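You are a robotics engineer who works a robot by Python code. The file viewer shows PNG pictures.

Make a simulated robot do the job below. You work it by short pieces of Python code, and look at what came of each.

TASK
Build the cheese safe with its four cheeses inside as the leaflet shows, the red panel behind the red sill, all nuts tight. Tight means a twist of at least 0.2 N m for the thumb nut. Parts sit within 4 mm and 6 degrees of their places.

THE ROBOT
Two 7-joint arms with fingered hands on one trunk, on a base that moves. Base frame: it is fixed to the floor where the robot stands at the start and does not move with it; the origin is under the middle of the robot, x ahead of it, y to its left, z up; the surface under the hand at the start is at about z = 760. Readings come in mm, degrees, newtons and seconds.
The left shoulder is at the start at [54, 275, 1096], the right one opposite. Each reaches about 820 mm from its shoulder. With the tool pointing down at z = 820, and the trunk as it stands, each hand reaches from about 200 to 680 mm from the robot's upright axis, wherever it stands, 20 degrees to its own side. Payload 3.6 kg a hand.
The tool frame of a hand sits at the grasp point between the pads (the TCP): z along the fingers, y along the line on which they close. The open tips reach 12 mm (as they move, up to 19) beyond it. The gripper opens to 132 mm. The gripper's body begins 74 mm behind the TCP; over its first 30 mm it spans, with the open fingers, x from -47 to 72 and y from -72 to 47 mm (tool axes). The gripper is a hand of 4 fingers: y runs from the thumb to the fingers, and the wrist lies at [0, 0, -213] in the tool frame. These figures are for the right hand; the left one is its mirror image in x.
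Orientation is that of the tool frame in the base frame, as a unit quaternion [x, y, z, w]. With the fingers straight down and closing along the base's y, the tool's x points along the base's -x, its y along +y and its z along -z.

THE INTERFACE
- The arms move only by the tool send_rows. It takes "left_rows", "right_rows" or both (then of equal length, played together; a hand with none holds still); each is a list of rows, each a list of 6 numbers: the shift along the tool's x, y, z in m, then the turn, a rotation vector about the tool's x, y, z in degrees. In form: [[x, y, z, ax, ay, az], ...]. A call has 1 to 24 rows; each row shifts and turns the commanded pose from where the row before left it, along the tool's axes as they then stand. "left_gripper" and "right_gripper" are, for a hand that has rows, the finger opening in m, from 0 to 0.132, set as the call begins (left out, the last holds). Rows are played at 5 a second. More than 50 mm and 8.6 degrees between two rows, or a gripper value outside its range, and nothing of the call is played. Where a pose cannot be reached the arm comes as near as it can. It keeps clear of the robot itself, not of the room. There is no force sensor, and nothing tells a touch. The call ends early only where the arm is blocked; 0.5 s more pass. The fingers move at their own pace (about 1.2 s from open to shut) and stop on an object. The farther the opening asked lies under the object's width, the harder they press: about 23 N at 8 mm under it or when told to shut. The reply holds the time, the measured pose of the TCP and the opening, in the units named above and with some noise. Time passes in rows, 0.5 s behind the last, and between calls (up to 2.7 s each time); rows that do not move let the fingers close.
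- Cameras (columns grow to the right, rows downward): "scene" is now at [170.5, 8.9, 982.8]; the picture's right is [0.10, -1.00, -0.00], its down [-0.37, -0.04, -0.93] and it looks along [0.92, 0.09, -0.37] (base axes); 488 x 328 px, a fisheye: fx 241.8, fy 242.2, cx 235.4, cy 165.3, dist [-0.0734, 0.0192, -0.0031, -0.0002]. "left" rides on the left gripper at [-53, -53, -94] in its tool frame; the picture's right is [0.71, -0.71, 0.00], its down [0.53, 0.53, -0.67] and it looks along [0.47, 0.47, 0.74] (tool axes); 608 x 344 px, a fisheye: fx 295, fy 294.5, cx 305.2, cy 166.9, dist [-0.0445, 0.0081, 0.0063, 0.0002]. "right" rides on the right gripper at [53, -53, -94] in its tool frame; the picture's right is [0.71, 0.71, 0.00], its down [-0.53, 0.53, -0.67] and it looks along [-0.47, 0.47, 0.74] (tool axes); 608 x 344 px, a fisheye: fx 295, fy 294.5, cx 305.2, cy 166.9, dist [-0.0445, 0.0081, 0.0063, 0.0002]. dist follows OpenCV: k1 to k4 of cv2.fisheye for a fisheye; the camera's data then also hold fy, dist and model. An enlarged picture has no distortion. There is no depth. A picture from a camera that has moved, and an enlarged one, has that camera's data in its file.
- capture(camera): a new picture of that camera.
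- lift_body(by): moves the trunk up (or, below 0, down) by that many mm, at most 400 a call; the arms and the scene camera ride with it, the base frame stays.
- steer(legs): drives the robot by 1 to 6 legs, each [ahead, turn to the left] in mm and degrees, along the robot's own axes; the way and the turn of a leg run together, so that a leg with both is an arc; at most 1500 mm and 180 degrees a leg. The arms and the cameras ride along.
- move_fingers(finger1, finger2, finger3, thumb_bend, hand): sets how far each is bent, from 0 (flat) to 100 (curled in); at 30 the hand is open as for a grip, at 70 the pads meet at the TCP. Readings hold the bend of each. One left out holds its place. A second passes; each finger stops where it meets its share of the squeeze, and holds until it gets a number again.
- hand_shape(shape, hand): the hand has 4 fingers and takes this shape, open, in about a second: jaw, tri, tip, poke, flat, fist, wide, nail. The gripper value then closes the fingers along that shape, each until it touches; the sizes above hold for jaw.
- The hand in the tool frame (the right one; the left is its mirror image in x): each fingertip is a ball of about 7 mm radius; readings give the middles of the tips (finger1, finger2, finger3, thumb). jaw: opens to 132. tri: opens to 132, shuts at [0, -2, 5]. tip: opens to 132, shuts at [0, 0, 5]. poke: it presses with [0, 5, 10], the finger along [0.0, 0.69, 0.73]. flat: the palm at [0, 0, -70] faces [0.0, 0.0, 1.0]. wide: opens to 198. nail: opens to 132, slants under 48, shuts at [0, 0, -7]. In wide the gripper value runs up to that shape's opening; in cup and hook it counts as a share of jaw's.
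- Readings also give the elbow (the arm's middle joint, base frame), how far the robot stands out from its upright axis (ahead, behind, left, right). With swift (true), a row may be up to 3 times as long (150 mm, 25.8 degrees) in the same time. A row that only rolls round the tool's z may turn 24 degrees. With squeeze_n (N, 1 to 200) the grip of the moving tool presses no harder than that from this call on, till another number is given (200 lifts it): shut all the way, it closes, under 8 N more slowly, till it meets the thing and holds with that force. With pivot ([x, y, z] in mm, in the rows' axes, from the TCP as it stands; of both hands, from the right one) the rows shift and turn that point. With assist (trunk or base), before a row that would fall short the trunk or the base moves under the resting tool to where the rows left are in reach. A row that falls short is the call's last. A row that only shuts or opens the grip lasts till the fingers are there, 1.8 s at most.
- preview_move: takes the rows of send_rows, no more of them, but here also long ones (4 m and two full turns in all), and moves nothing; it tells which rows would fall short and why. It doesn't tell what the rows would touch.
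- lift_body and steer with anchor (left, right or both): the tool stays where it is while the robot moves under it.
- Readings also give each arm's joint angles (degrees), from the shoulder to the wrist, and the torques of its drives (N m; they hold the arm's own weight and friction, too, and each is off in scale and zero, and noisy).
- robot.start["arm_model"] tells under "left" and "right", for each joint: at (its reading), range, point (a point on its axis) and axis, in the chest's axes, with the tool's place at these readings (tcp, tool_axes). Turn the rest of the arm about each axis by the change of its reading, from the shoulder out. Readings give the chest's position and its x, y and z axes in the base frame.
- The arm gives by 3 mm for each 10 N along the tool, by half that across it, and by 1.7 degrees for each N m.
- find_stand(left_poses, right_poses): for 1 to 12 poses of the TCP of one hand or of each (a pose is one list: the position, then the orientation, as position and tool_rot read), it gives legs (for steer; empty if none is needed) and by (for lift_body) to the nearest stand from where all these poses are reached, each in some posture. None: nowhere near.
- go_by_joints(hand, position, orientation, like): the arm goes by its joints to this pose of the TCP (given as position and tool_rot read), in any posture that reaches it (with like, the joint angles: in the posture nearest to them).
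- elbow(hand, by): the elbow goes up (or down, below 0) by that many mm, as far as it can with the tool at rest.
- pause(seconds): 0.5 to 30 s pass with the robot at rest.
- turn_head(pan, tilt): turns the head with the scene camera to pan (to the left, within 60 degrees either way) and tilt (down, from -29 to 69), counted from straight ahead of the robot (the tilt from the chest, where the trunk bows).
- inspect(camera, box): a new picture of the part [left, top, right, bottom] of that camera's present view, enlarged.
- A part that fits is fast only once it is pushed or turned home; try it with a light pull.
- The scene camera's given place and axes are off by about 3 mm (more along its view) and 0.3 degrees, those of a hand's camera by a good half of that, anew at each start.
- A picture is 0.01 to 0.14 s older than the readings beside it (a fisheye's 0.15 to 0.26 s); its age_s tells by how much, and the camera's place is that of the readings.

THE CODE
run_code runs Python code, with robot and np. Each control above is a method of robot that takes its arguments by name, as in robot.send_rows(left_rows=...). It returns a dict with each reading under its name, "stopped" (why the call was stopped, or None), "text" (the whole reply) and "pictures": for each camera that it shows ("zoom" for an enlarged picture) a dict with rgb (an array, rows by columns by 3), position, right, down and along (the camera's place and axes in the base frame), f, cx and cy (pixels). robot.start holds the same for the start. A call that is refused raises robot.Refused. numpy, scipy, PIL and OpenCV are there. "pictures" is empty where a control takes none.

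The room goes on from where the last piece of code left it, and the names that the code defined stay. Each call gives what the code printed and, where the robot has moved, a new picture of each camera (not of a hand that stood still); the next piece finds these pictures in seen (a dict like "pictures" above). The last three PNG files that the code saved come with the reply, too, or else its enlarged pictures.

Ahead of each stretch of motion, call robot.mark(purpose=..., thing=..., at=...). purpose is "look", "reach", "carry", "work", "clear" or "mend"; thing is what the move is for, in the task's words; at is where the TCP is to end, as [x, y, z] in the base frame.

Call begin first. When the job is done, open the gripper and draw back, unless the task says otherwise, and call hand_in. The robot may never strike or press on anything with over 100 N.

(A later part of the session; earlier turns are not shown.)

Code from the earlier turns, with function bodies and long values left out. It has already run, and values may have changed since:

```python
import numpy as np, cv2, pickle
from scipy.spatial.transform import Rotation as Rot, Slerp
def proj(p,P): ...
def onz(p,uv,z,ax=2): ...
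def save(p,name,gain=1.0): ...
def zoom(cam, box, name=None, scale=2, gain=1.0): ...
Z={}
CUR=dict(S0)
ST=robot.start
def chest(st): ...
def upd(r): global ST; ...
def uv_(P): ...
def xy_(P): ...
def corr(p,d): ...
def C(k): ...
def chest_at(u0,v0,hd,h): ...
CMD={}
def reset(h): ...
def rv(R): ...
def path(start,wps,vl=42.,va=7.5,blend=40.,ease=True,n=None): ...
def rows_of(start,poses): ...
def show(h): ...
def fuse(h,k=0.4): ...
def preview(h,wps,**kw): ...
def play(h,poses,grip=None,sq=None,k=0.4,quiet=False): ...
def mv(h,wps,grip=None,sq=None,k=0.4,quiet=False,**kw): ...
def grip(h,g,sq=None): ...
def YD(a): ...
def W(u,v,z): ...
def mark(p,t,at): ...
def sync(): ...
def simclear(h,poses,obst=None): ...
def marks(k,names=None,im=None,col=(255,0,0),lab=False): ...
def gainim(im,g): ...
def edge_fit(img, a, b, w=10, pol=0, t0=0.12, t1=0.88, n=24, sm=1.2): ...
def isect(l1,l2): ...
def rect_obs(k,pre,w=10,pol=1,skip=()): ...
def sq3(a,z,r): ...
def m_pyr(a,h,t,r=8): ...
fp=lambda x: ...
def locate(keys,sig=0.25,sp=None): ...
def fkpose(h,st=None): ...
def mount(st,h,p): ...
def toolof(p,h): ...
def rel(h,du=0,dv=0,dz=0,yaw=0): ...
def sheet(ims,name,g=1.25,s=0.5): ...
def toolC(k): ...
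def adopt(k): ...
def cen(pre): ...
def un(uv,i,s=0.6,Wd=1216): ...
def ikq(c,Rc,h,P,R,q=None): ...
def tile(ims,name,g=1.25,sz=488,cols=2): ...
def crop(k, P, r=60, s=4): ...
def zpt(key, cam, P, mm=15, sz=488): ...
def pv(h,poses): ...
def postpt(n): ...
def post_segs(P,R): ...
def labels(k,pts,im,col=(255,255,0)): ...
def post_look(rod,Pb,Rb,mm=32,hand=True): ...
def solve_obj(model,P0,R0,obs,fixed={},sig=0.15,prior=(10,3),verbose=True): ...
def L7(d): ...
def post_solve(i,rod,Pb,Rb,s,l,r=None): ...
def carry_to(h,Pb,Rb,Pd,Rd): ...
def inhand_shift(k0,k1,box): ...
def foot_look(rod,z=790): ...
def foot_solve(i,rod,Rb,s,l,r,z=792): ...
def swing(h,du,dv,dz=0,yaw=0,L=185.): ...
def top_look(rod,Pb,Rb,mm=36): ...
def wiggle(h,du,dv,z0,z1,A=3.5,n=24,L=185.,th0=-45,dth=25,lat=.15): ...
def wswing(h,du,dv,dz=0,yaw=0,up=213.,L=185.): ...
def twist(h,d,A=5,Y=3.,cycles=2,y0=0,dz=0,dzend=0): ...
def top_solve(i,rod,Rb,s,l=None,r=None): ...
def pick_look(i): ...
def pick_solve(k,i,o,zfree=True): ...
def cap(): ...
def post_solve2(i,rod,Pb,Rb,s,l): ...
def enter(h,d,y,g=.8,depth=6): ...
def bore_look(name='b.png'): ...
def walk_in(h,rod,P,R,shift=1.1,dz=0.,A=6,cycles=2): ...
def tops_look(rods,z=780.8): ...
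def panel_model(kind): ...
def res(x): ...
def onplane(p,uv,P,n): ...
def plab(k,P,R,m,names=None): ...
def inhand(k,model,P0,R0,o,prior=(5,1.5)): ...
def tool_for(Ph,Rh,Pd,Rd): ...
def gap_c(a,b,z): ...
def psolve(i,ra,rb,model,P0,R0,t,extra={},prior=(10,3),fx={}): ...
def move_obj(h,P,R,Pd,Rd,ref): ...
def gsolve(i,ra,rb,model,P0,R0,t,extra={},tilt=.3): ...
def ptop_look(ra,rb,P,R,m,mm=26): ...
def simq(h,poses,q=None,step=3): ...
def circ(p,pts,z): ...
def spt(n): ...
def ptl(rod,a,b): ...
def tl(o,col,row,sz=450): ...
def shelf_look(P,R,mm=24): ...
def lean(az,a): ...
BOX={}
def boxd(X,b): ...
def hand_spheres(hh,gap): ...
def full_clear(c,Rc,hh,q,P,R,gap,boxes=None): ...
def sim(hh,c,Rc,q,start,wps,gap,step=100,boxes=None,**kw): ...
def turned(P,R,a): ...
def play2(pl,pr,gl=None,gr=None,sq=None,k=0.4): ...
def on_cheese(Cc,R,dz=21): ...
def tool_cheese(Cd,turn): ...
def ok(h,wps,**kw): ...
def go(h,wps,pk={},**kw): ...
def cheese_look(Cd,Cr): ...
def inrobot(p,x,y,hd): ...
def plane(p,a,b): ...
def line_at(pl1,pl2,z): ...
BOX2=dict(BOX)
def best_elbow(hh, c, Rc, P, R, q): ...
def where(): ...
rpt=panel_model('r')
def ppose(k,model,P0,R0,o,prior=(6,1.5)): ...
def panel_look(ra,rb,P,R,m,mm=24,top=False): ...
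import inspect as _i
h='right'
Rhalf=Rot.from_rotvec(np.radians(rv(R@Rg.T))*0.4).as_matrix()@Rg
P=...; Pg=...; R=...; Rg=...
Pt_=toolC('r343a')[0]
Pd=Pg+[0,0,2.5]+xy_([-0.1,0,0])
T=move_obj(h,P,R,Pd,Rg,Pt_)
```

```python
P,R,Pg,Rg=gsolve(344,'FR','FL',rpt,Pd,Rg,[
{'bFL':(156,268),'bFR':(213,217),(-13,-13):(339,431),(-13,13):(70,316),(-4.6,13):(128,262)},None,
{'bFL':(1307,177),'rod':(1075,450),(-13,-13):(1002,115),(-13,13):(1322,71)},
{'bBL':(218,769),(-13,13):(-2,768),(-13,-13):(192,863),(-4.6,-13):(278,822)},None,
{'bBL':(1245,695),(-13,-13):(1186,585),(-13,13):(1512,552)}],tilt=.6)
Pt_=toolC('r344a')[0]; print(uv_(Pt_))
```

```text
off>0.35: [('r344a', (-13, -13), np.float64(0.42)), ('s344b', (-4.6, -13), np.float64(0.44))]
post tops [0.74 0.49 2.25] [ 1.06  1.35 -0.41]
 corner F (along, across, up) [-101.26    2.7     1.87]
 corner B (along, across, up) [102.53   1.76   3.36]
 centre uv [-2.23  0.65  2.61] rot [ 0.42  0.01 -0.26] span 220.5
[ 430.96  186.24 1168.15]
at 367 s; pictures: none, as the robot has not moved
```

```python
go(h,[rel(h,du=1.7,dv=-0.5,dz=0,yaw=0.15)],vl=10,va=3,k=0)
cap()
i=panel_look('FR','FL',Pd,Rg,rpt,mm=20)
```

```text
right t=368 uv [ 432.3  186.6 1166.2] d_uv [ 0.7  0.5 -0. ] d_rot [-0.13 -0.12 -0.25] gap 20.3 elbow [ 599.  -52. 1347.] q [ 90.  36. -68.  91.  91. -95.  93.] tq [12.03, 2.93, 3.64, 0.78, -0.23, 0.01, 0.03]
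pictures 345
at 368 s; pictures: scene, a.png
```

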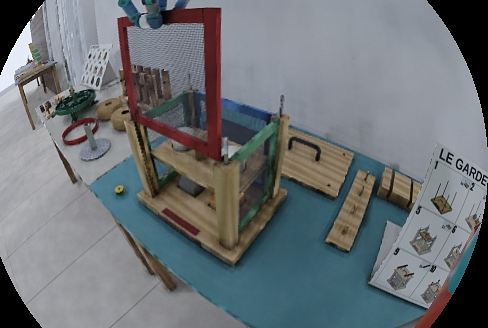

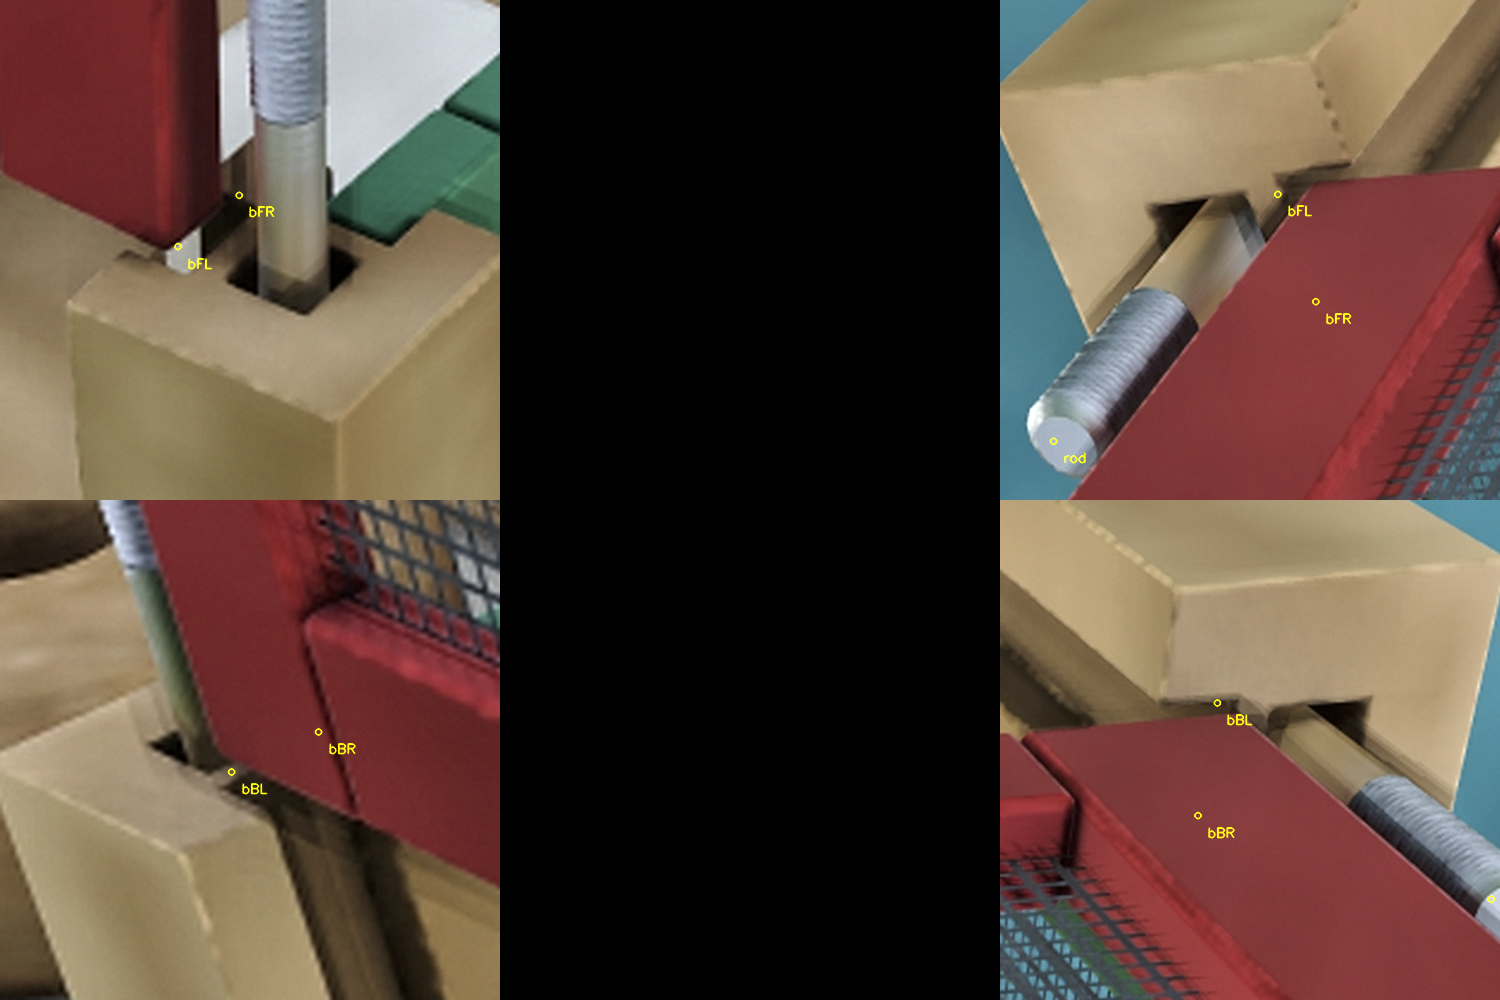

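```python
P,R,Pg,Rg=gsolve(345,'FR','FL',rpt,Pd,Rg,[
{'bFL':(164,251),'bFR':(220,200),(-13,-13):(337,421),(-13,13):(68,305),(-4.6,13):(126,251)},None,
{'bFL':(1311,185),'rod':(1066,444),(-13,-13):(990,98),(-13,13):(1311,54),(-4.6,13):(1348,163),(-4.6,7):(1274,175)},
{'bBL':(219,753),(-13,13):(-8,757),(-13,-13):(186,851),(-4.6,-13):(272,811)},None,
{'bBL':(1246,713),(-13,-13):(1177,588),(-13,13):(1503,556),(-4.6,-13):(1161,703),(-4.6,-7):(1240,695)}],tilt=.6)
Pt_=toolC('r345a')[0]; print(uv_(Pt_))
off=uv_(P-Pg)
dv=-np.clip(off[1],0.6,1.5)*0.85
go(h,[rel(h,du=0.1,dv=dv,dz=-0.3),rel(h,du=0.1,dv=dv,dz=-7)],vl=3,va=3,k=0,blend=0)
cap()
i=panel_look('FR','FL',Pg-[0,0,4],Rg,rpt,mm=20)
```

```text
off>0.35: [('r345a', (-13, -13), np.float64(0.79)), ('r345a', (-4.6, 13), np.float64(0.41)), ('s345b', (-4.6, -13), np.float64(0.41)), ('r345b', (-13, 13), np.float64(0.63)), ('r345b', (-4.6, -7), np.float64(0.54))]
post tops [-0.22  0.07  2.31] [ 0.84  0.88 -0.61]
 corner F (along, across, up) [-100.61    0.58    0.89]
 corner B (along, across, up) [103.18   0.59   3.13]
 centre uv [-0.57  1.29  2.01] rot [0.63 0.05 0.  ] span 220.4
[ 432.53  187.   1166.79]
right t=369 uv [ 433.2  186.4 1160. ] d_uv [1.6 1.4 0.8] d_rot [-0.13 -0.12 -0.25] gap 20.0 elbow [ 603.  -57. 1344.] q [ 89.  36. -68.  92.  90. -94.  93.] tq [12.43, 2.11, 3.59, 0.11, -0.24, 0.03, -0.02]
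pictures 346
at 369 s; pictures: scene, right, a.png
```

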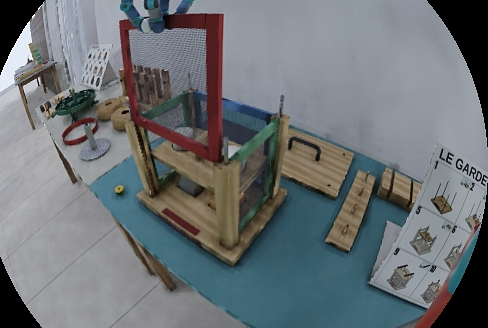

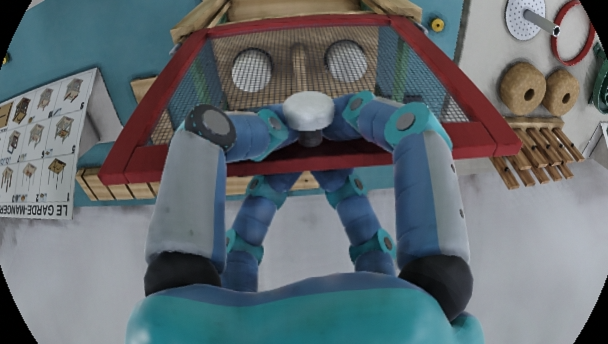

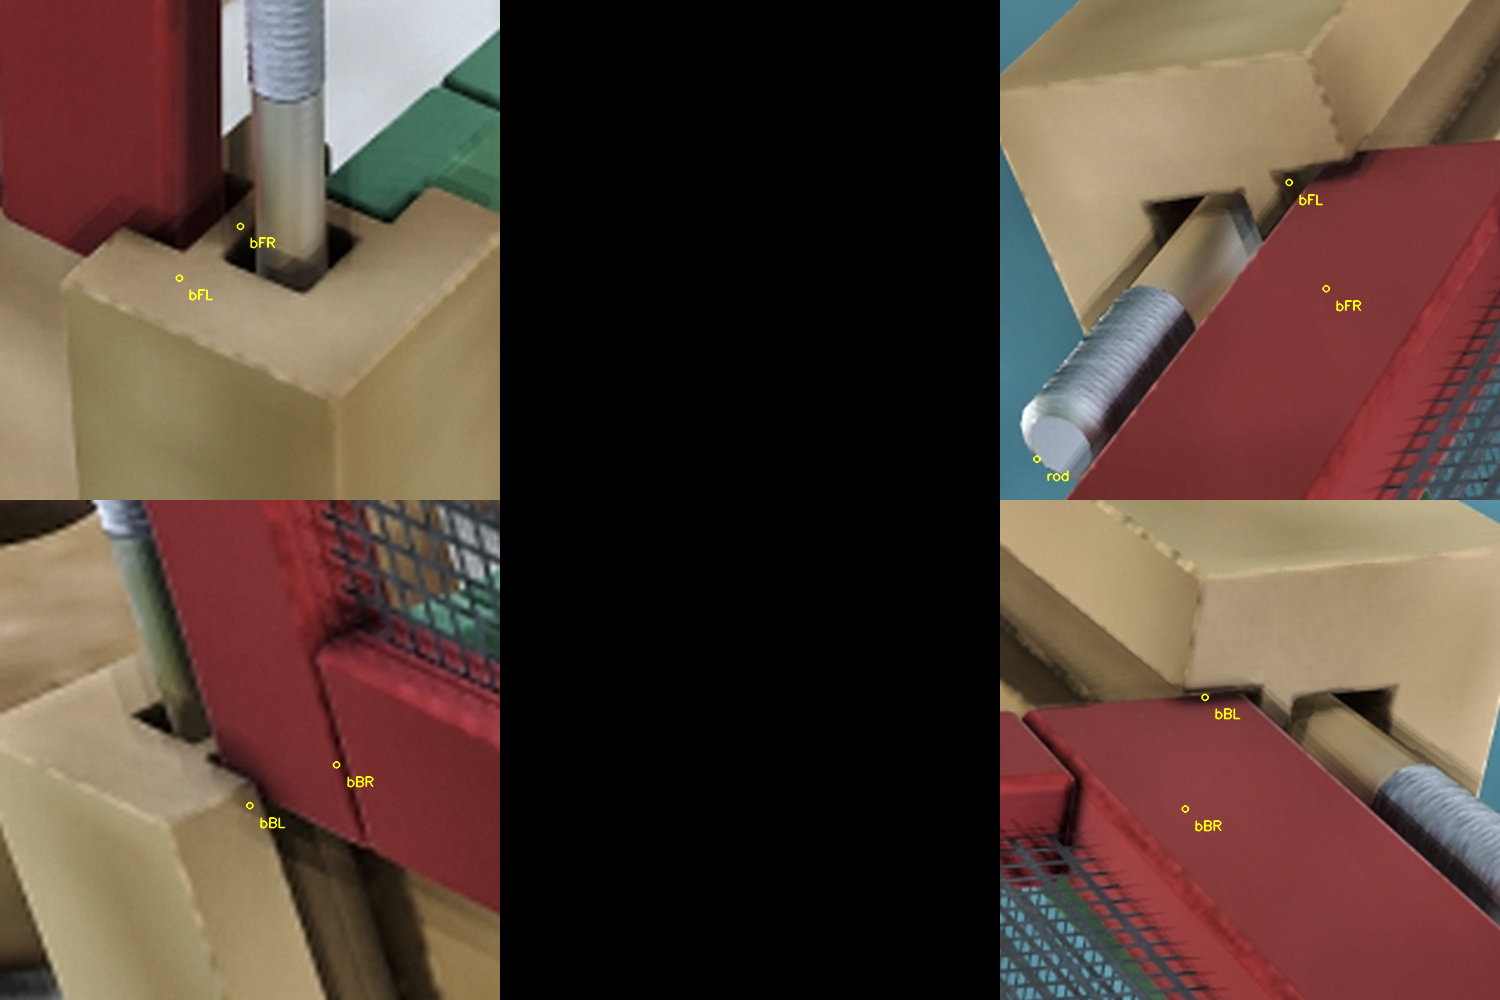

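```python
Pc,Rc=CMD[h]
D=Rot.from_rotvec(np.radians(-0.6)*xy_([1,0,0])).as_matrix()
piv=Pc-[0,0,185]
T=(piv+D@(Pc-piv)+[0,0,-25]+xy_([0,-0.3,0]),D@Rc)
print(uv_(T[0]))
go(h,[T],vl=10,va=3,k=0)
cap()
i=panel_look('FR','FL',Pg-[0,0,4],Rg,rpt,mm=26)
```

```text
[ 431.62  186.63 1134.19]
right t=371 uv [ 433.1  187.7 1134.5] d_uv [1.5 1.1 0.3] d_rot [ 0.21 -0.37 -0.3 ] gap 20.1 elbow [ 596.  -53. 1332.] q [ 87.  35. -70.  92.  88. -93.  93.] tq [12.69, 2.36, 3.68, 0.69, -0.23, 0.0, -0.01]
pictures 347
at 371 s; pictures: scene, right, a.png
```

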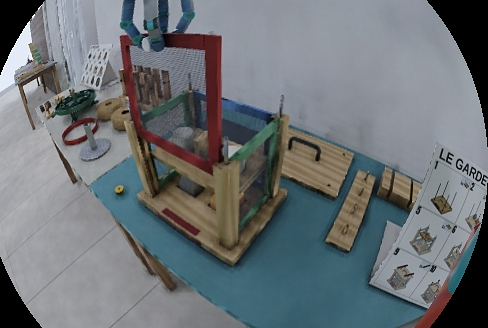

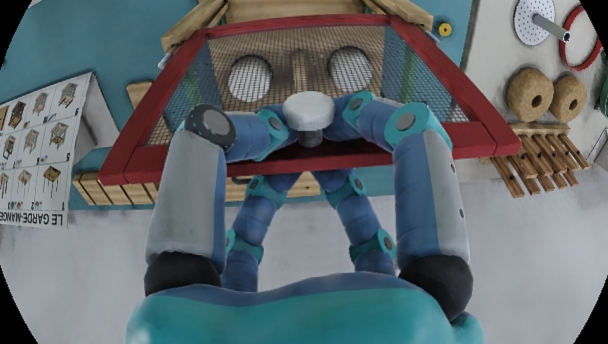

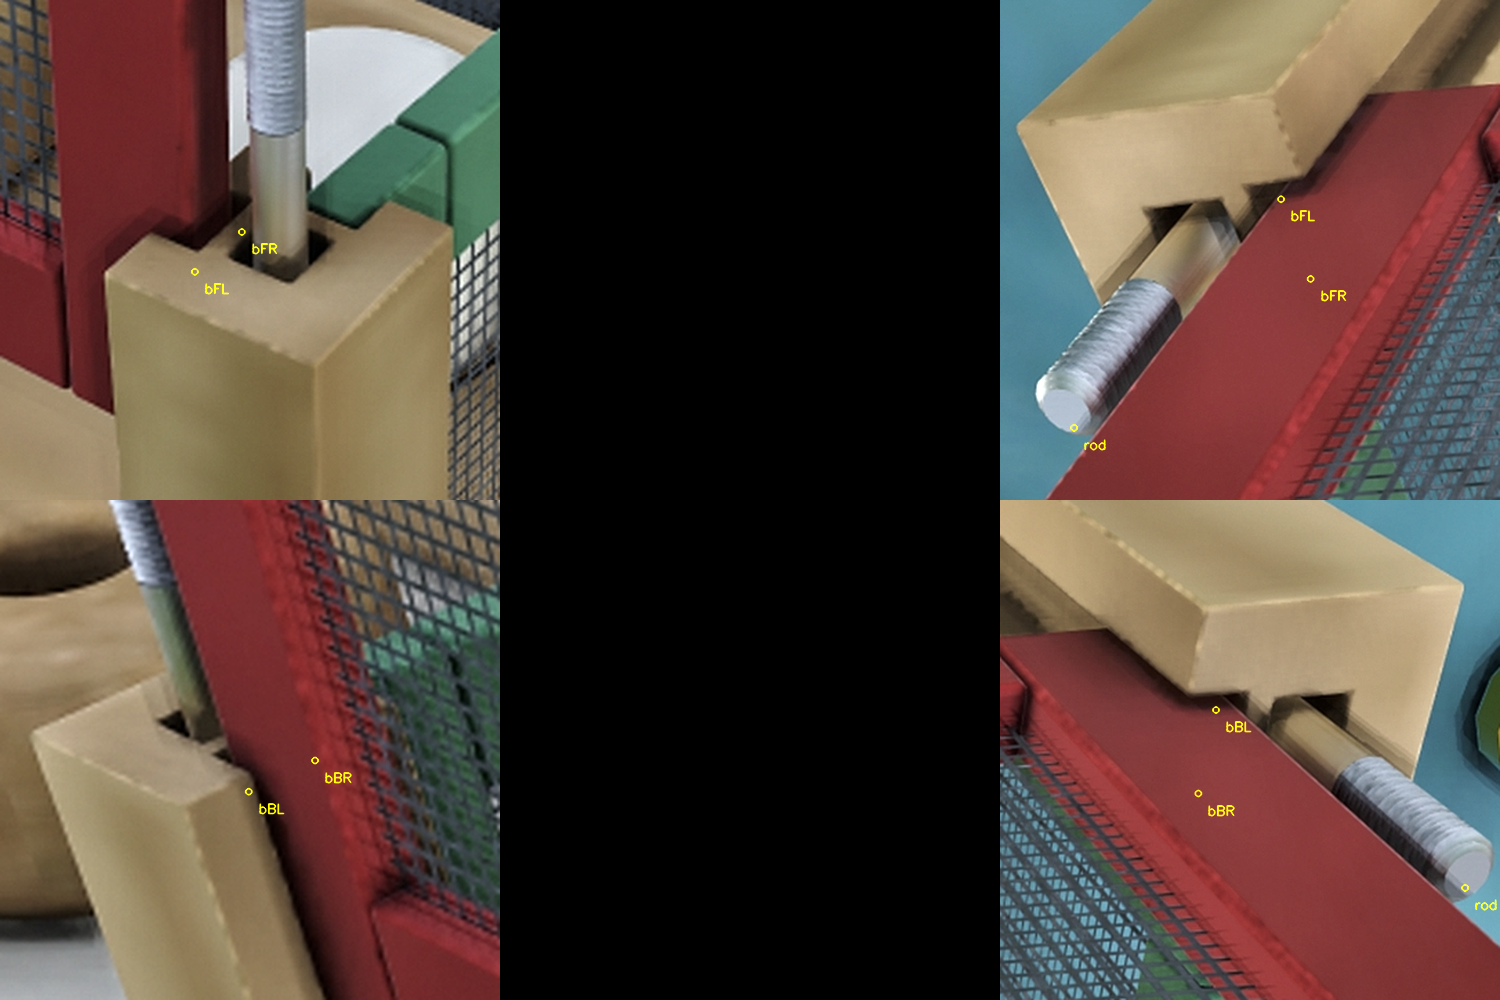

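```python
go(h,[rel(h,dz=-125,du=-0.5)],vl=16,va=3,k=0)
cap()
Pn=Pg-[0,0,154]
i=panel_look('FR','FL',Pn,Rg,rpt,mm=26,top=True)
```

```text
right t=373 uv [ 432.8  189.  1011.3] d_uv [1.7 2.4 2.1] d_rot [ 0.2  -0.37 -0.16] gap 20.2 elbow [ 597.  -53. 1264.] q [ 78.  31. -77.  89.  78. -82.  93.] tq [12.23, 2.16, 3.44, 1.48, -0.34, -0.09, 0.02]
pictures 348
at 373 s; pictures: scene, right, a.png
```

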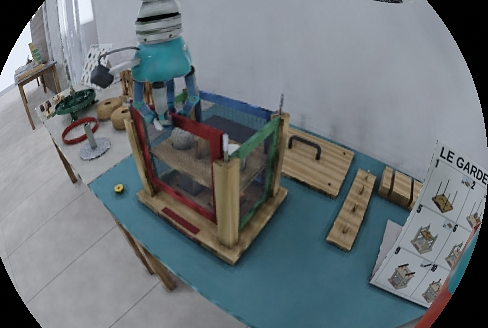

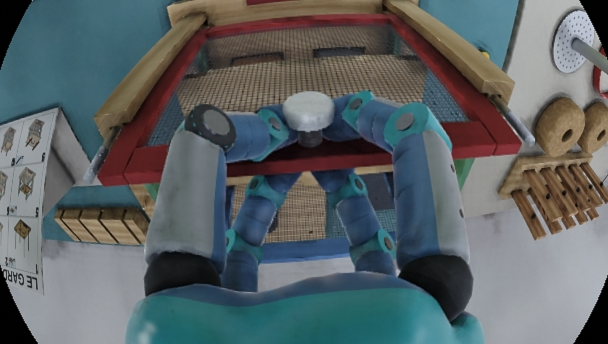

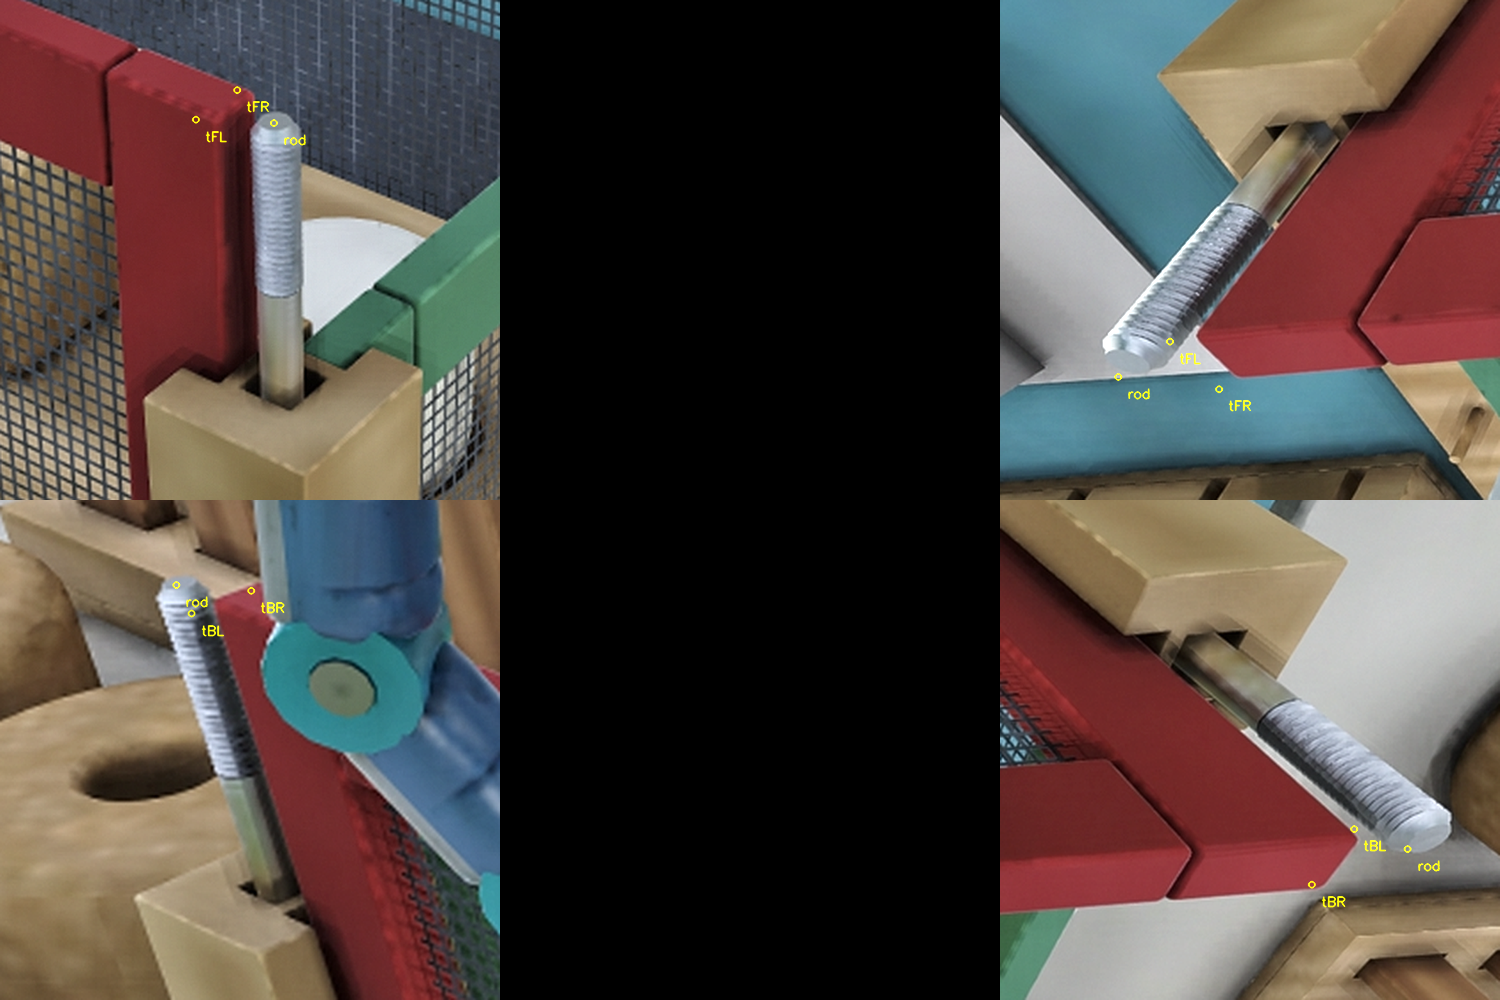

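```python
P,R,Pg,Rg=gsolve(348,'FR','FL',rpt,Pn,Rg,[
{'tFL':(219,119),'tFR':(255,93),'rod':(275,121),(-13,-13):(303,471),(-13,13):(144,398),(-4.6,13):(183,367),(13,-13):(421,371)},None,
{'tFL':(1197,331),'tFR':(1236,377),'rod':(1131,360),(-13,-13):(1158,77),(-13,13):(1350,58),(-4.6,13):(1386,109)},
{'tBL':(214,600),'rod':(182,586),(-13,13):(135,897),(-13,-13):(266,944),(-4.6,-13):(314,923)},None,
{'tBL':(1358,840),'tBR':(1322,888),'rod':(1425,835),(-13,-13):(1148,577),(-13,13):(1347,561),(-4.6,-13):(1124,633)}],tilt=.6)
print('top',uv_(P+R@[0,0,193.6]), 'depth', (P-Pg)[2])
Pt_=toolC('r348a')[0]; print(uv_(Pt_))
```

```text
off>0.35: [('s348a', 'tFL', np.float64(0.44)), ('s348a', (-13, -13), np.float64(0.6)), ('s348a', (13, -13), np.float64(0.59)), ('r348a', 'tFR', np.float64(0.43)), ('r348a', (-13, -13), np.float64(0.56)), ('s348b', (-13, 13), np.float64(0.37)), ('s348b', (-13, -13), np.float64(1.3)), ('s348b', (-4.6, -13), np.float64(0.58)), ('r348b', 'tBL', np.float64(0.4)), ('r348b', 'tBR', np.float64(0.55)), ('r348b', (-13, 13), np.float64(0.37)), ('r348b', (-4.6, -13), np.float64(0.55))]
post tops [0.58 0.2  0.17] [1.24 0.95 0.06]
 corner F (along, across, up) [-100.78   -0.66 -155.06]
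 corner B (along, across, up) [ 103.     -0.77 -152.65]
 centre uv [   0.73    1.11 -153.86] rot [ 0.68  0.19 -0.03] span 220.4
top [ 432.63  188.67 1020.53] depth -153.85695354432642
[ 433.25  187.9  1012.14]
at 373 s; pictures: none, as the robot has not moved
```

```python
Pc,Rc=CMD[h]
D=Rot.from_rotvec(np.radians(-0.4)*xy_([1,0,0])).as_matrix()
T1=(Pc+[0,0,-33]+xy_([-0.8,0.2,0]),D@Rc); T2=(T1[0]+[0,0,-8.3],T1[1])
go(h,[T1,T2],vl=7,va=3,k=0,blend=0)
cap()
Pn=Pg-[0,0,195.2]
i=panel_look('FR','FL',Pn,Rg,rpt,mm=22,top=True)
```

```text
right t=375 uv [432.9 189.4 969.8] d_uv [2.5 2.6 1.9] d_rot [ 0.6  -0.38  0.06] gap 20.4 elbow [ 590.  -50. 1240.] q [ 74.  28. -79.  86.  74. -79.  92.] tq [11.13, 1.48, 2.52, 2.0, -0.17, -0.18, 0.04]
pictures 349
at 375 s; pictures: scene, right, a.png
```

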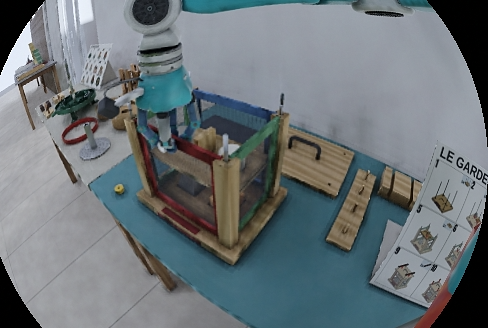

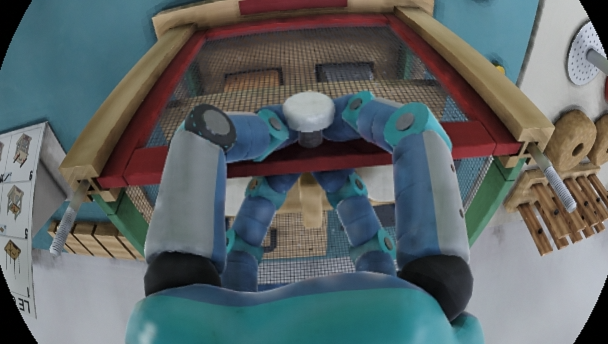

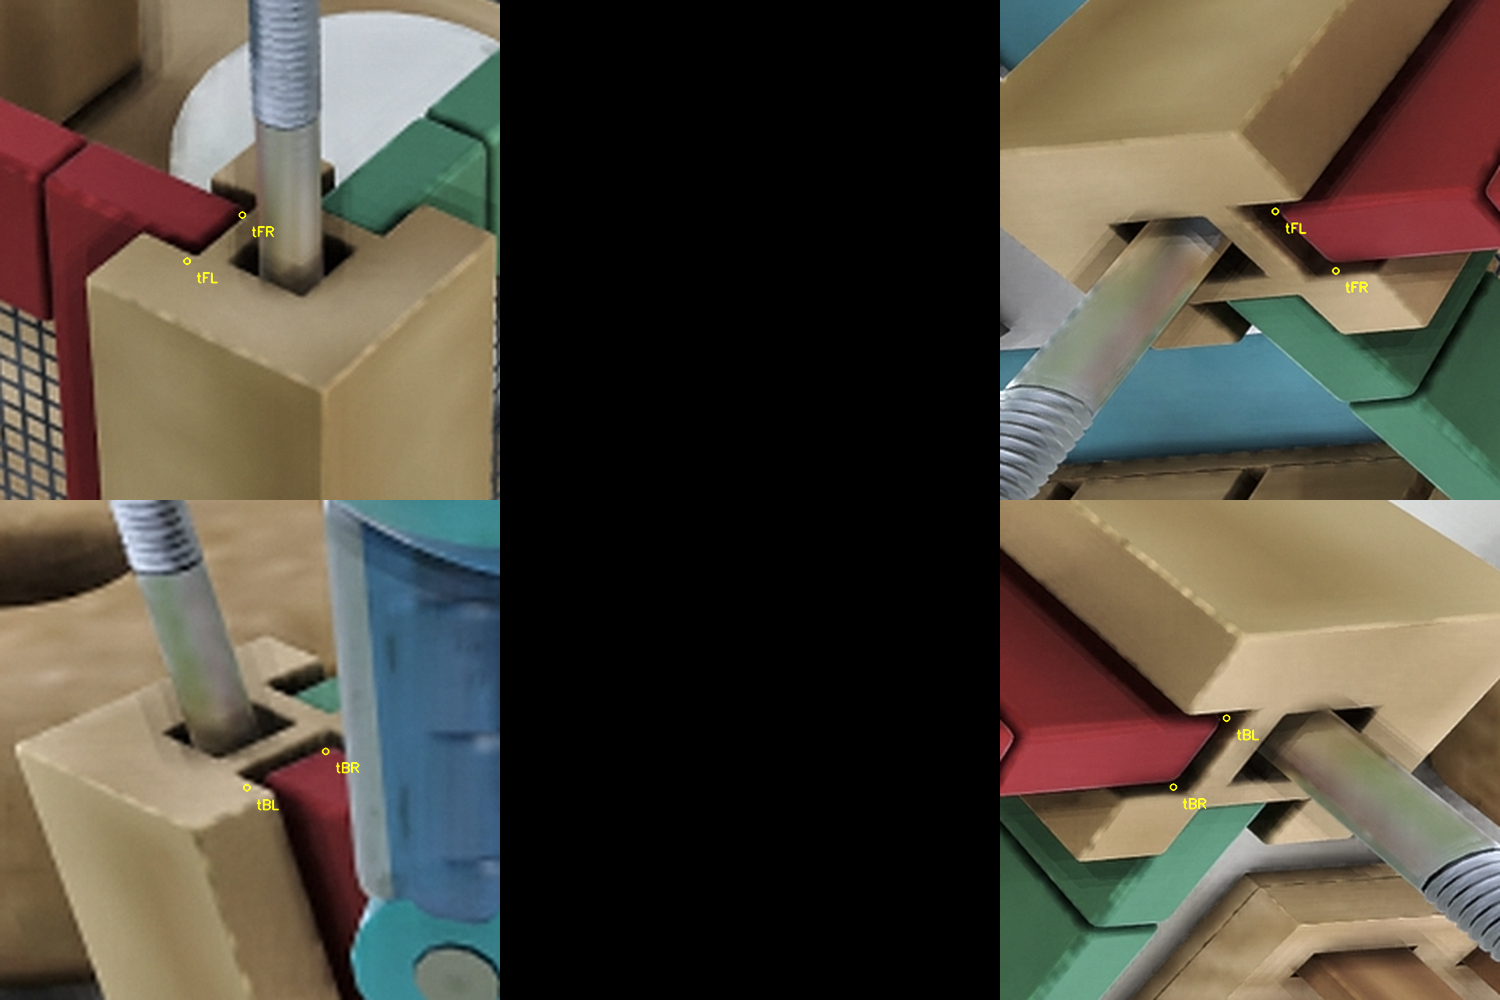

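```python
mark('clear','red panel',CMD[h][0]+[0,0,110])
play(h,[rel(h,du=3.5,dv=1.0,dz=0.5)],grip=29,sq=6,k=0)
cap()
save(zoom('right',[200,50,420,230],None,1),'a.png',1.3)
print(ST['right_fingertips'])
```

```text
right t=376 uv [433.8 189.1 969.4] d_uv [0.  1.3 1. ] d_rot [0.17 0.26 0.1 ] gap 25.4 elbow [ 586.  -52. 1242.] q [ 74.  28. -79.  85.  75. -79.  91.] tq [11.62, 3.28, 2.78, 0.73, -0.55, -0.46, 0.0]
[[18.4, -0.6, 2.7], [-0.9, 11.9, 3.1], [-13.0, -0.6, 1.4], [-0.8, -15.5, 4.3]]
at 376 s; pictures: scene, right, a.png
```

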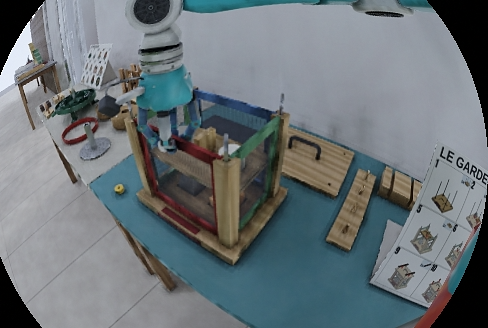

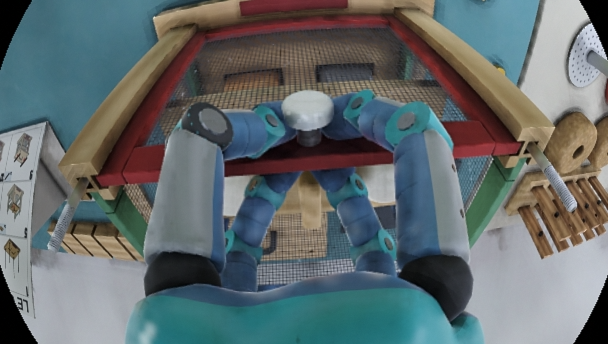

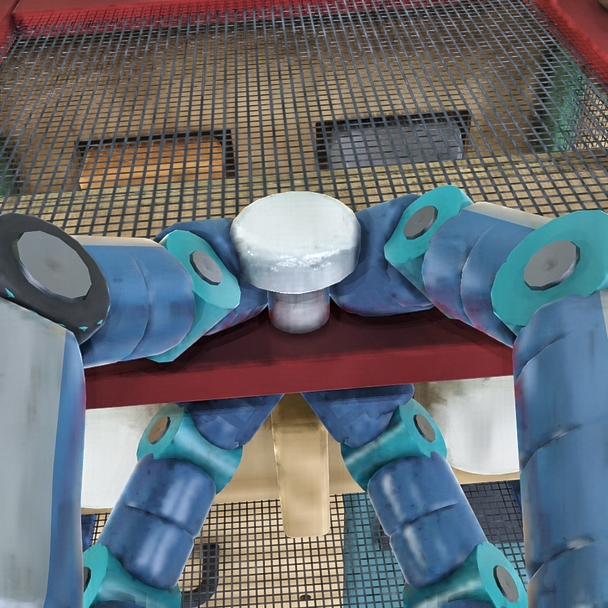

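```python
play(h,[rel(h,du=2.0,dv=0.0,dz=0.3)],grip=52,sq=6,k=0)
cap()
save(zoom('right',[200,50,420,230],None,1),'a.png',1.3)
print(ST['right_fingertips'])
```

```text
right t=376 uv [437.7 188.5 969.6] d_uv [1.9 0.6 0.9] d_rot [ 0.22  0.11 -0.15] gap 56.3 elbow [ 590.  -56. 1240.] q [ 74.  29. -79.  85.  75. -79.  91.] tq [12.66, 1.56, 3.41, 1.9, -0.2, -0.03, 0.0]
[[37.0, -0.6, 5.1], [0.6, 30.8, 4.6], [-31.0, -0.1, 5.0], [0.3, -35.0, 5.1]]
at 376 s; pictures: scene, right, a.png
```

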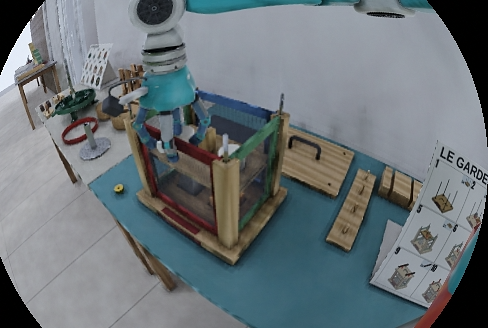

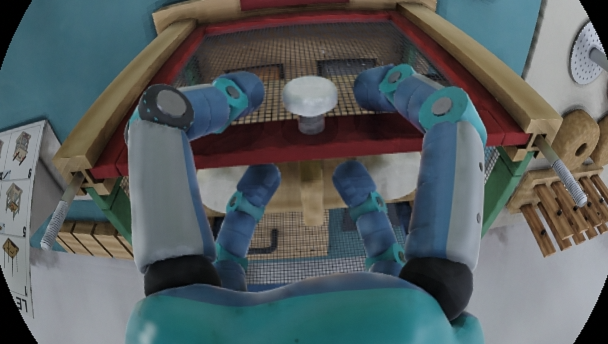

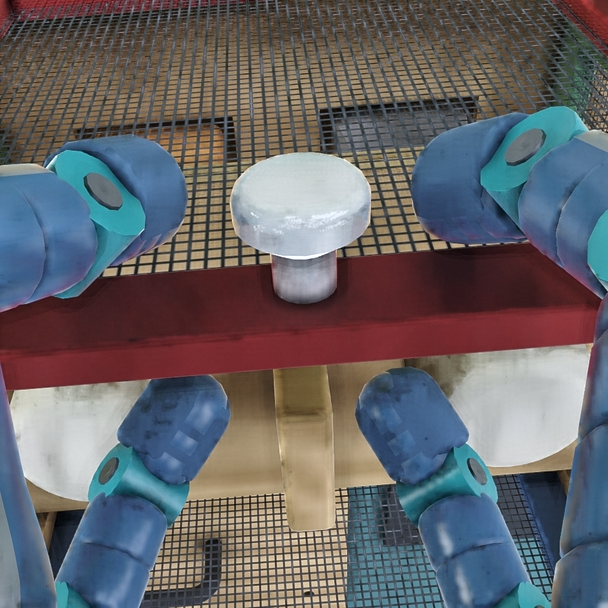

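```python
Z['s360']=zoom('scene',[272,115,372,215],None,2); save(Z['s360'],'a.png',1.3)
print(BOX); print(BOX2)
print(where())
```

```text
(hh, c, Rc, q, start, wps, gap, step=100, boxes=None, **kw)
{'postFR': ([np.float64(416.78886823694273), np.float64(66.48060195895941), 780], [np.float64(442.78886823694273), np.float64(92.48060195895941), 981]), 'rodFR': ([np.float64(426.78886823694273), np.float64(76.48060195895941), 981], [np.float64(432.78886823694273), np.float64(82.48060195895941), 1021]), 'postBR': ([np.float64(576.459048425208), np.float64(65.39974311620438), 780], [np.float64(602.459048425208), np.float64(91.39974311620438), 981]), 'rodBR': ([np.float64(586.459048425208), np.float64(75.39974311620438), 981], [np.float64(592.459048425208), np.float64(81.39974311620438), 1021]), 'postFL': ([np.float64(417.8897647252248), np.float64(286.088524466169), 780], [np.float64(443.8897647252248), np.float64(312.088524466169), 981]), 'rodFL': ([np.float64(427.8897647252248), np.float64(296.088524466169), 981], [np.float64(433.8897647252248), np.float64(302.088524466169), 1021]), 'postBL': ([np.float64(577.8237504839311), np.float64(285.0955832941865), 780], [np.float64(603.8237504839311), np.float64(311.0955832941865), 981]), 'rodBL': ([np.float64(587.8237504839311), np.float64(295.0955832941865), 981], [np.float64(593.8237504839311), np.float64(301.0955832941865), 1021]), 'railL': ([444, 294.6, 963], [577, 302.6, 980]), 'meshL': ([444, 298.1, 785], [577, 299.1, 963]), 'railR': ([444, 75.0, 963], [577, 83.0, 980]), 'meshR': ([444, 78.5, 785], [577, 79.5, 963]), 'handle': ([485, 182, 893], [535, 196, 934])}
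{'postFR': ([np.float64(416.78886823694273), np.float64(66.48060195895941), 780], [np.float64(442.78886823694273), np.float64(92.48060195895941), 981]), 'rodFR': ([np.float64(426.78886823694273), np.float64(76.48060195895941), 981], [np.float64(432.78886823694273), np.float64(82.48060195895941), 1021]), 'postBR': ([np.float64(576.459048425208), np.float64(65.39974311620438), 780], [np.float64(602.459048425208), np.float64(91.39974311620438), 981]), 'rodBR': ([np.float64(586.459048425208), np.float64(75.39974311620438), 981], [np.float64(592.459048425208), np.float64(81.39974311620438), 1021]), 'postFL': ([np.float64(417.8897647252248), np.float64(286.088524466169), 780], [np.float64(443.8897647252248), np.float64(312.088524466169), 981]), 'rodFL': ([np.float64(427.8897647252248), np.float64(296.088524466169), 981], [np.float64(433.8897647252248), np.float64(302.088524466169), 1021]), 'postBL': ([np.float64(577.8237504839311), np.float64(285.0955832941865), 780], [np.float64(603.8237504839311), np.float64(311.0955832941865), 981]), 'rodBL': ([np.float64(587.8237504839311), np.float64(295.0955832941865), 981], [np.float64(593.8237504839311), np.float64(301.0955832941865), 1021]), 'railL': ([444, 294.6, 963], [577, 302.6, 980]), 'meshL': ([444, 298.1, 785], [577, 299.1, 963]), 'railR': ([444, 75.0, 963], [577, 83.0, 980]), 'meshR': ([444, 78.5, 785], [577, 79.5, 963]), 'handle': ([485, 182, 893], [535, 196, 934]), 'leaf0': ([560.0, -640, 760], [700.0, -216, 804]), 'leaf1': ([574.1666666666666, -640, 804], [690.8333333333334, -216, 848]), 'leaf2': ([588.3333333333334, -640, 848], [681.6666666666666, -216, 892]), 'leaf3': ([602.5, -640, 892], [672.5, -216, 936]), 'leaf4': ([616.6666666666666, -640, 936], [663.3333333333334, -216, 980]), 'leaf5': ([630.8333333333334, -640, 980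], [654.1666666666666, -216, 1024])}
axis [ 129.4 -178.5] heading 59.7 chest z 1295.5
(array([ 129.37, -178.48]), 59.7)
at 376 s; pictures: a.png
```

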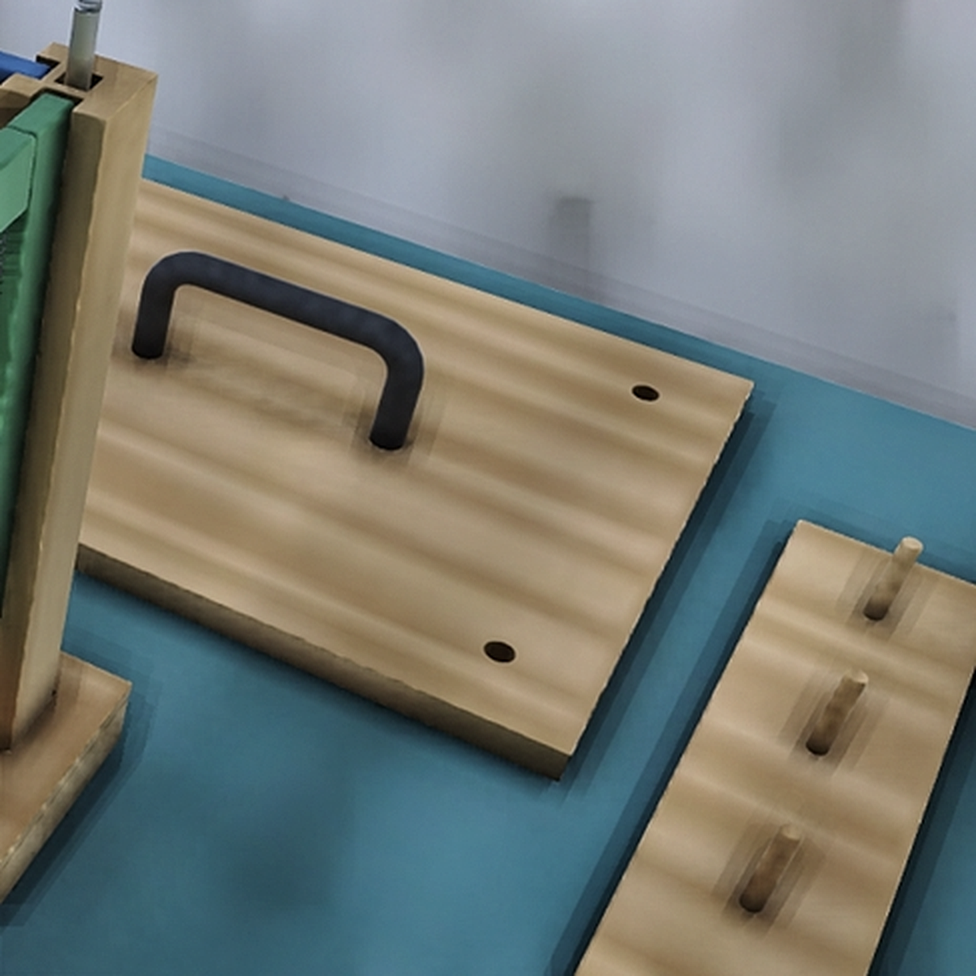

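```python
p=C('s360')
for n,uv,z in [('holeFR',(499,652),772),('holeBR',(645,393),772),('cFR',(573,757),772),('cBR',(754,383),772),('cFRb',(559,781),760),('footR',(386,441),772),('footL',(148,351),772),('postBR--',(108,121),980.8),('postBR+-',(158,72),980.8)]:
    print(n,uv_(onz(p,uv,z)))
print(uv_(onz(p,(499,652),772))-uv_(onz(p,(645,393),772)))
a=onz(p,(484,651),772); b=onz(p,(515,653),772); print('hole dia',np.linalg.norm(a-b))
a=onz(p,(370,438),772); b=onz(p,(404,443),772); print('wire dia',np.linalg.norm(a-b))
fR=onz(p,(386,441),772); fL=onz(p,(148,351),772); mid=(fR+fL)/2
for z in (800,804,808,812): print(z,proj(p,np.r_[mid[:2],z]))
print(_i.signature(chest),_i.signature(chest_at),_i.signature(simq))
```

```text
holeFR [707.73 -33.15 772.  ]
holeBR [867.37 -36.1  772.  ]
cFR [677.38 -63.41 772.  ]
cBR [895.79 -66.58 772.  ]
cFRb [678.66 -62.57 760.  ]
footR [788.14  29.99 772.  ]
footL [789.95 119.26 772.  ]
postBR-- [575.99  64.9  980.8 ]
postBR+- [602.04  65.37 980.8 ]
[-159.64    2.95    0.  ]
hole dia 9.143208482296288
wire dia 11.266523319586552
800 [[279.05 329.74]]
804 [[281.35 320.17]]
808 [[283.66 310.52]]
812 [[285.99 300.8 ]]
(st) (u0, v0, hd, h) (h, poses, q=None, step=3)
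at 376 s; pictures: none, as the robot has not moved
```

```python
print(uv_(CUR['scene']['position']))
c,Rc=chest(ST); q=np.array(ST['right_joint angles'])
BX={k:v for k,v in BOX2.items() if k not in('handle',)}
BX['red']=([426,90,785],[434,288,979]); BX['blue']=([586,90,785],[594,288,979]); BX['wall']=([925,-900,700],[1000,900,1600])
Rr=YD(-46)
w1=[(CMD[h][0]+[0,0,120],CMD[h][1]),(W(700,100,1110),Rr),(W(785,75,1040),Rr)]
q1=sim(h,c,Rc,q,CMD[h],w1,57,boxes=BX,blend=70)
c2=c-[0,0,50]
q2=sim(h,c2,Rc,q1,(W(785,75,990),Rr),[(W(789,74.6,814),Rr)],57,boxes=BX)
q3=sim(h,c2,Rc,q2,(W(789,74.6,814),Rr),[(W(789,74.6,1110),Rr),(W(510,189,1110),Rr),(W(510,189,1035),Rr)],20,boxes=BX)
print(ok(h,w1,blend=70))
```

```text
[ 237.57  -65.85 1179.9 ]
  n 14 err 0.0 end q [ 69.  62. -70.  65.  91. -83.  32.] elbow [ 689. -196. 1292.] j7 32.0 91.0 j6 89.0 {'hand': (7, 'red', 0)}
  n 6 err 0.0 end q [ 57.  44. -72.  39.  88. -67.  20.] elbow [ 649. -151. 1146.] j7 20.0 32.0 j6 81.0 {}
  n 18 err 0.0 end q [ 82.  39. -72.  83.  89. -89.  75.] elbow [ 623.  -77. 1258.] j7 23.0 75.0 j6 96.0 {}
True
at 376 s; pictures: scene
```

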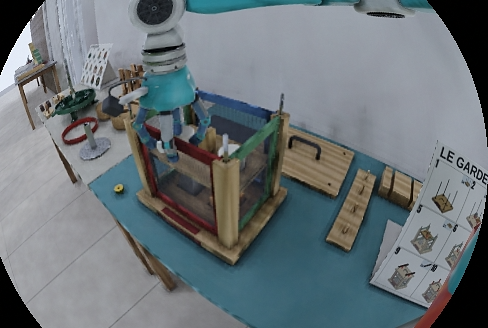

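```python
mark('reach','roof',W(789,74.6,814))
go(h,w1,grip=60,sq=20,blend=70)
upd(robot.lift_body(by=-50)); reset('right'); reset('left'); where(); show(h)
cap()
```

```text
right t=380 uv [ 786.1   76.5 1039.1] d_uv [ 1.1  1.5 -0.9] d_rot [ 0.4  -0.22 -0.  ] gap 60.8 elbow [ 691. -198. 1291.] q [ 68.  62. -68.  65.  90. -83.  33.] tq [12.34, 4.92, 2.81, 1.23, -0.26, -0.02, 0.03]
axis [ 129.4 -178.5] heading 59.7 chest z 1247.8
right t=381 uv [784.5  75.4 992.4] d_uv [0. 0. 0.] d_rot [0. 0. 0.] gap 60.8 elbow [ 685. -198. 1187.] q [ 56.  55. -41.  65.  71. -96.  31.] tq [11.3, 5.25, 2.63, 3.17, -0.22, 0.06, 0.02]
at 381 s; pictures: scene, right, left
```

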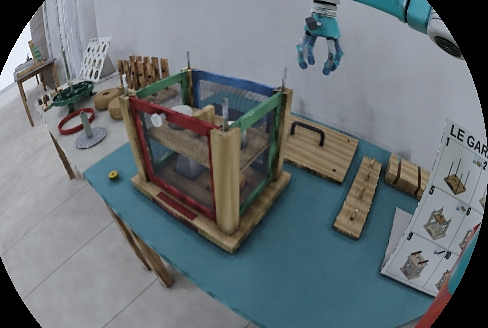

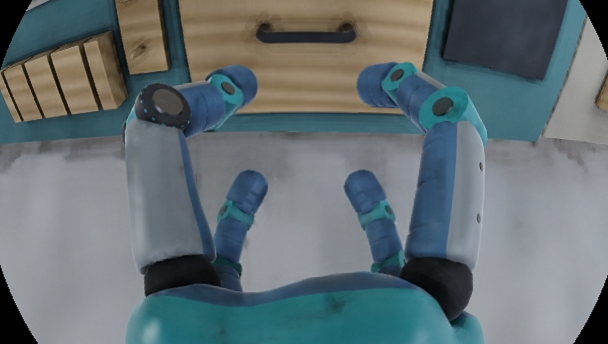

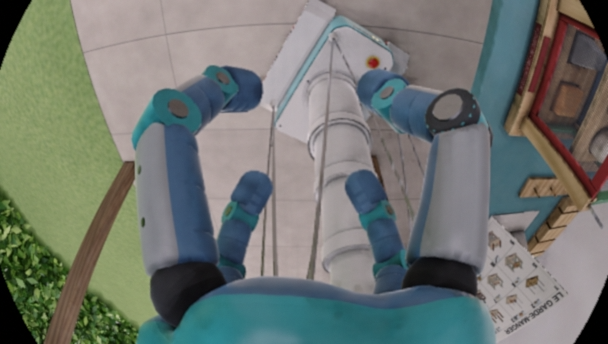

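```python
Z['r361']=zoom('right',[245,0,365,120],None,1.5); Z['s361']=zoom('scene',[280,105,335,160],None,2)
tile([Z['r361']['rgb'],Z['s361']['rgb']],'a.png',1.4,800,2); print(Z['r361']['rgb'].shape,Z['s361']['rgb'].shape)
c,Rc=chest(ST); q=np.array(ST['right_joint angles'])
q2=sim(h,c,Rc,q,CMD[h],[(W(789,74.6,814),Rr)],57,boxes=BX)
print(preview(h,[(W(789,74.6,814),Rr)]))
```

```text
(912, 912, 3) (976, 976, 3)
  n 6 err 0.0 end q [ 50.  40. -46.  39.  65. -75.  19.] elbow [ 639. -157. 1118.] j7 19.0 30.0 j6 94.0 {}
every row is in reach
right fingertips at the last pose, as now bent (base frame): [[735.0, 232.0, 808.0], [786.0, 240.0, 808.0], [795.0, 189.0, 808.0], [743.0, 181.0, 808.0]]
at 381 s; pictures: scene, a.png
```

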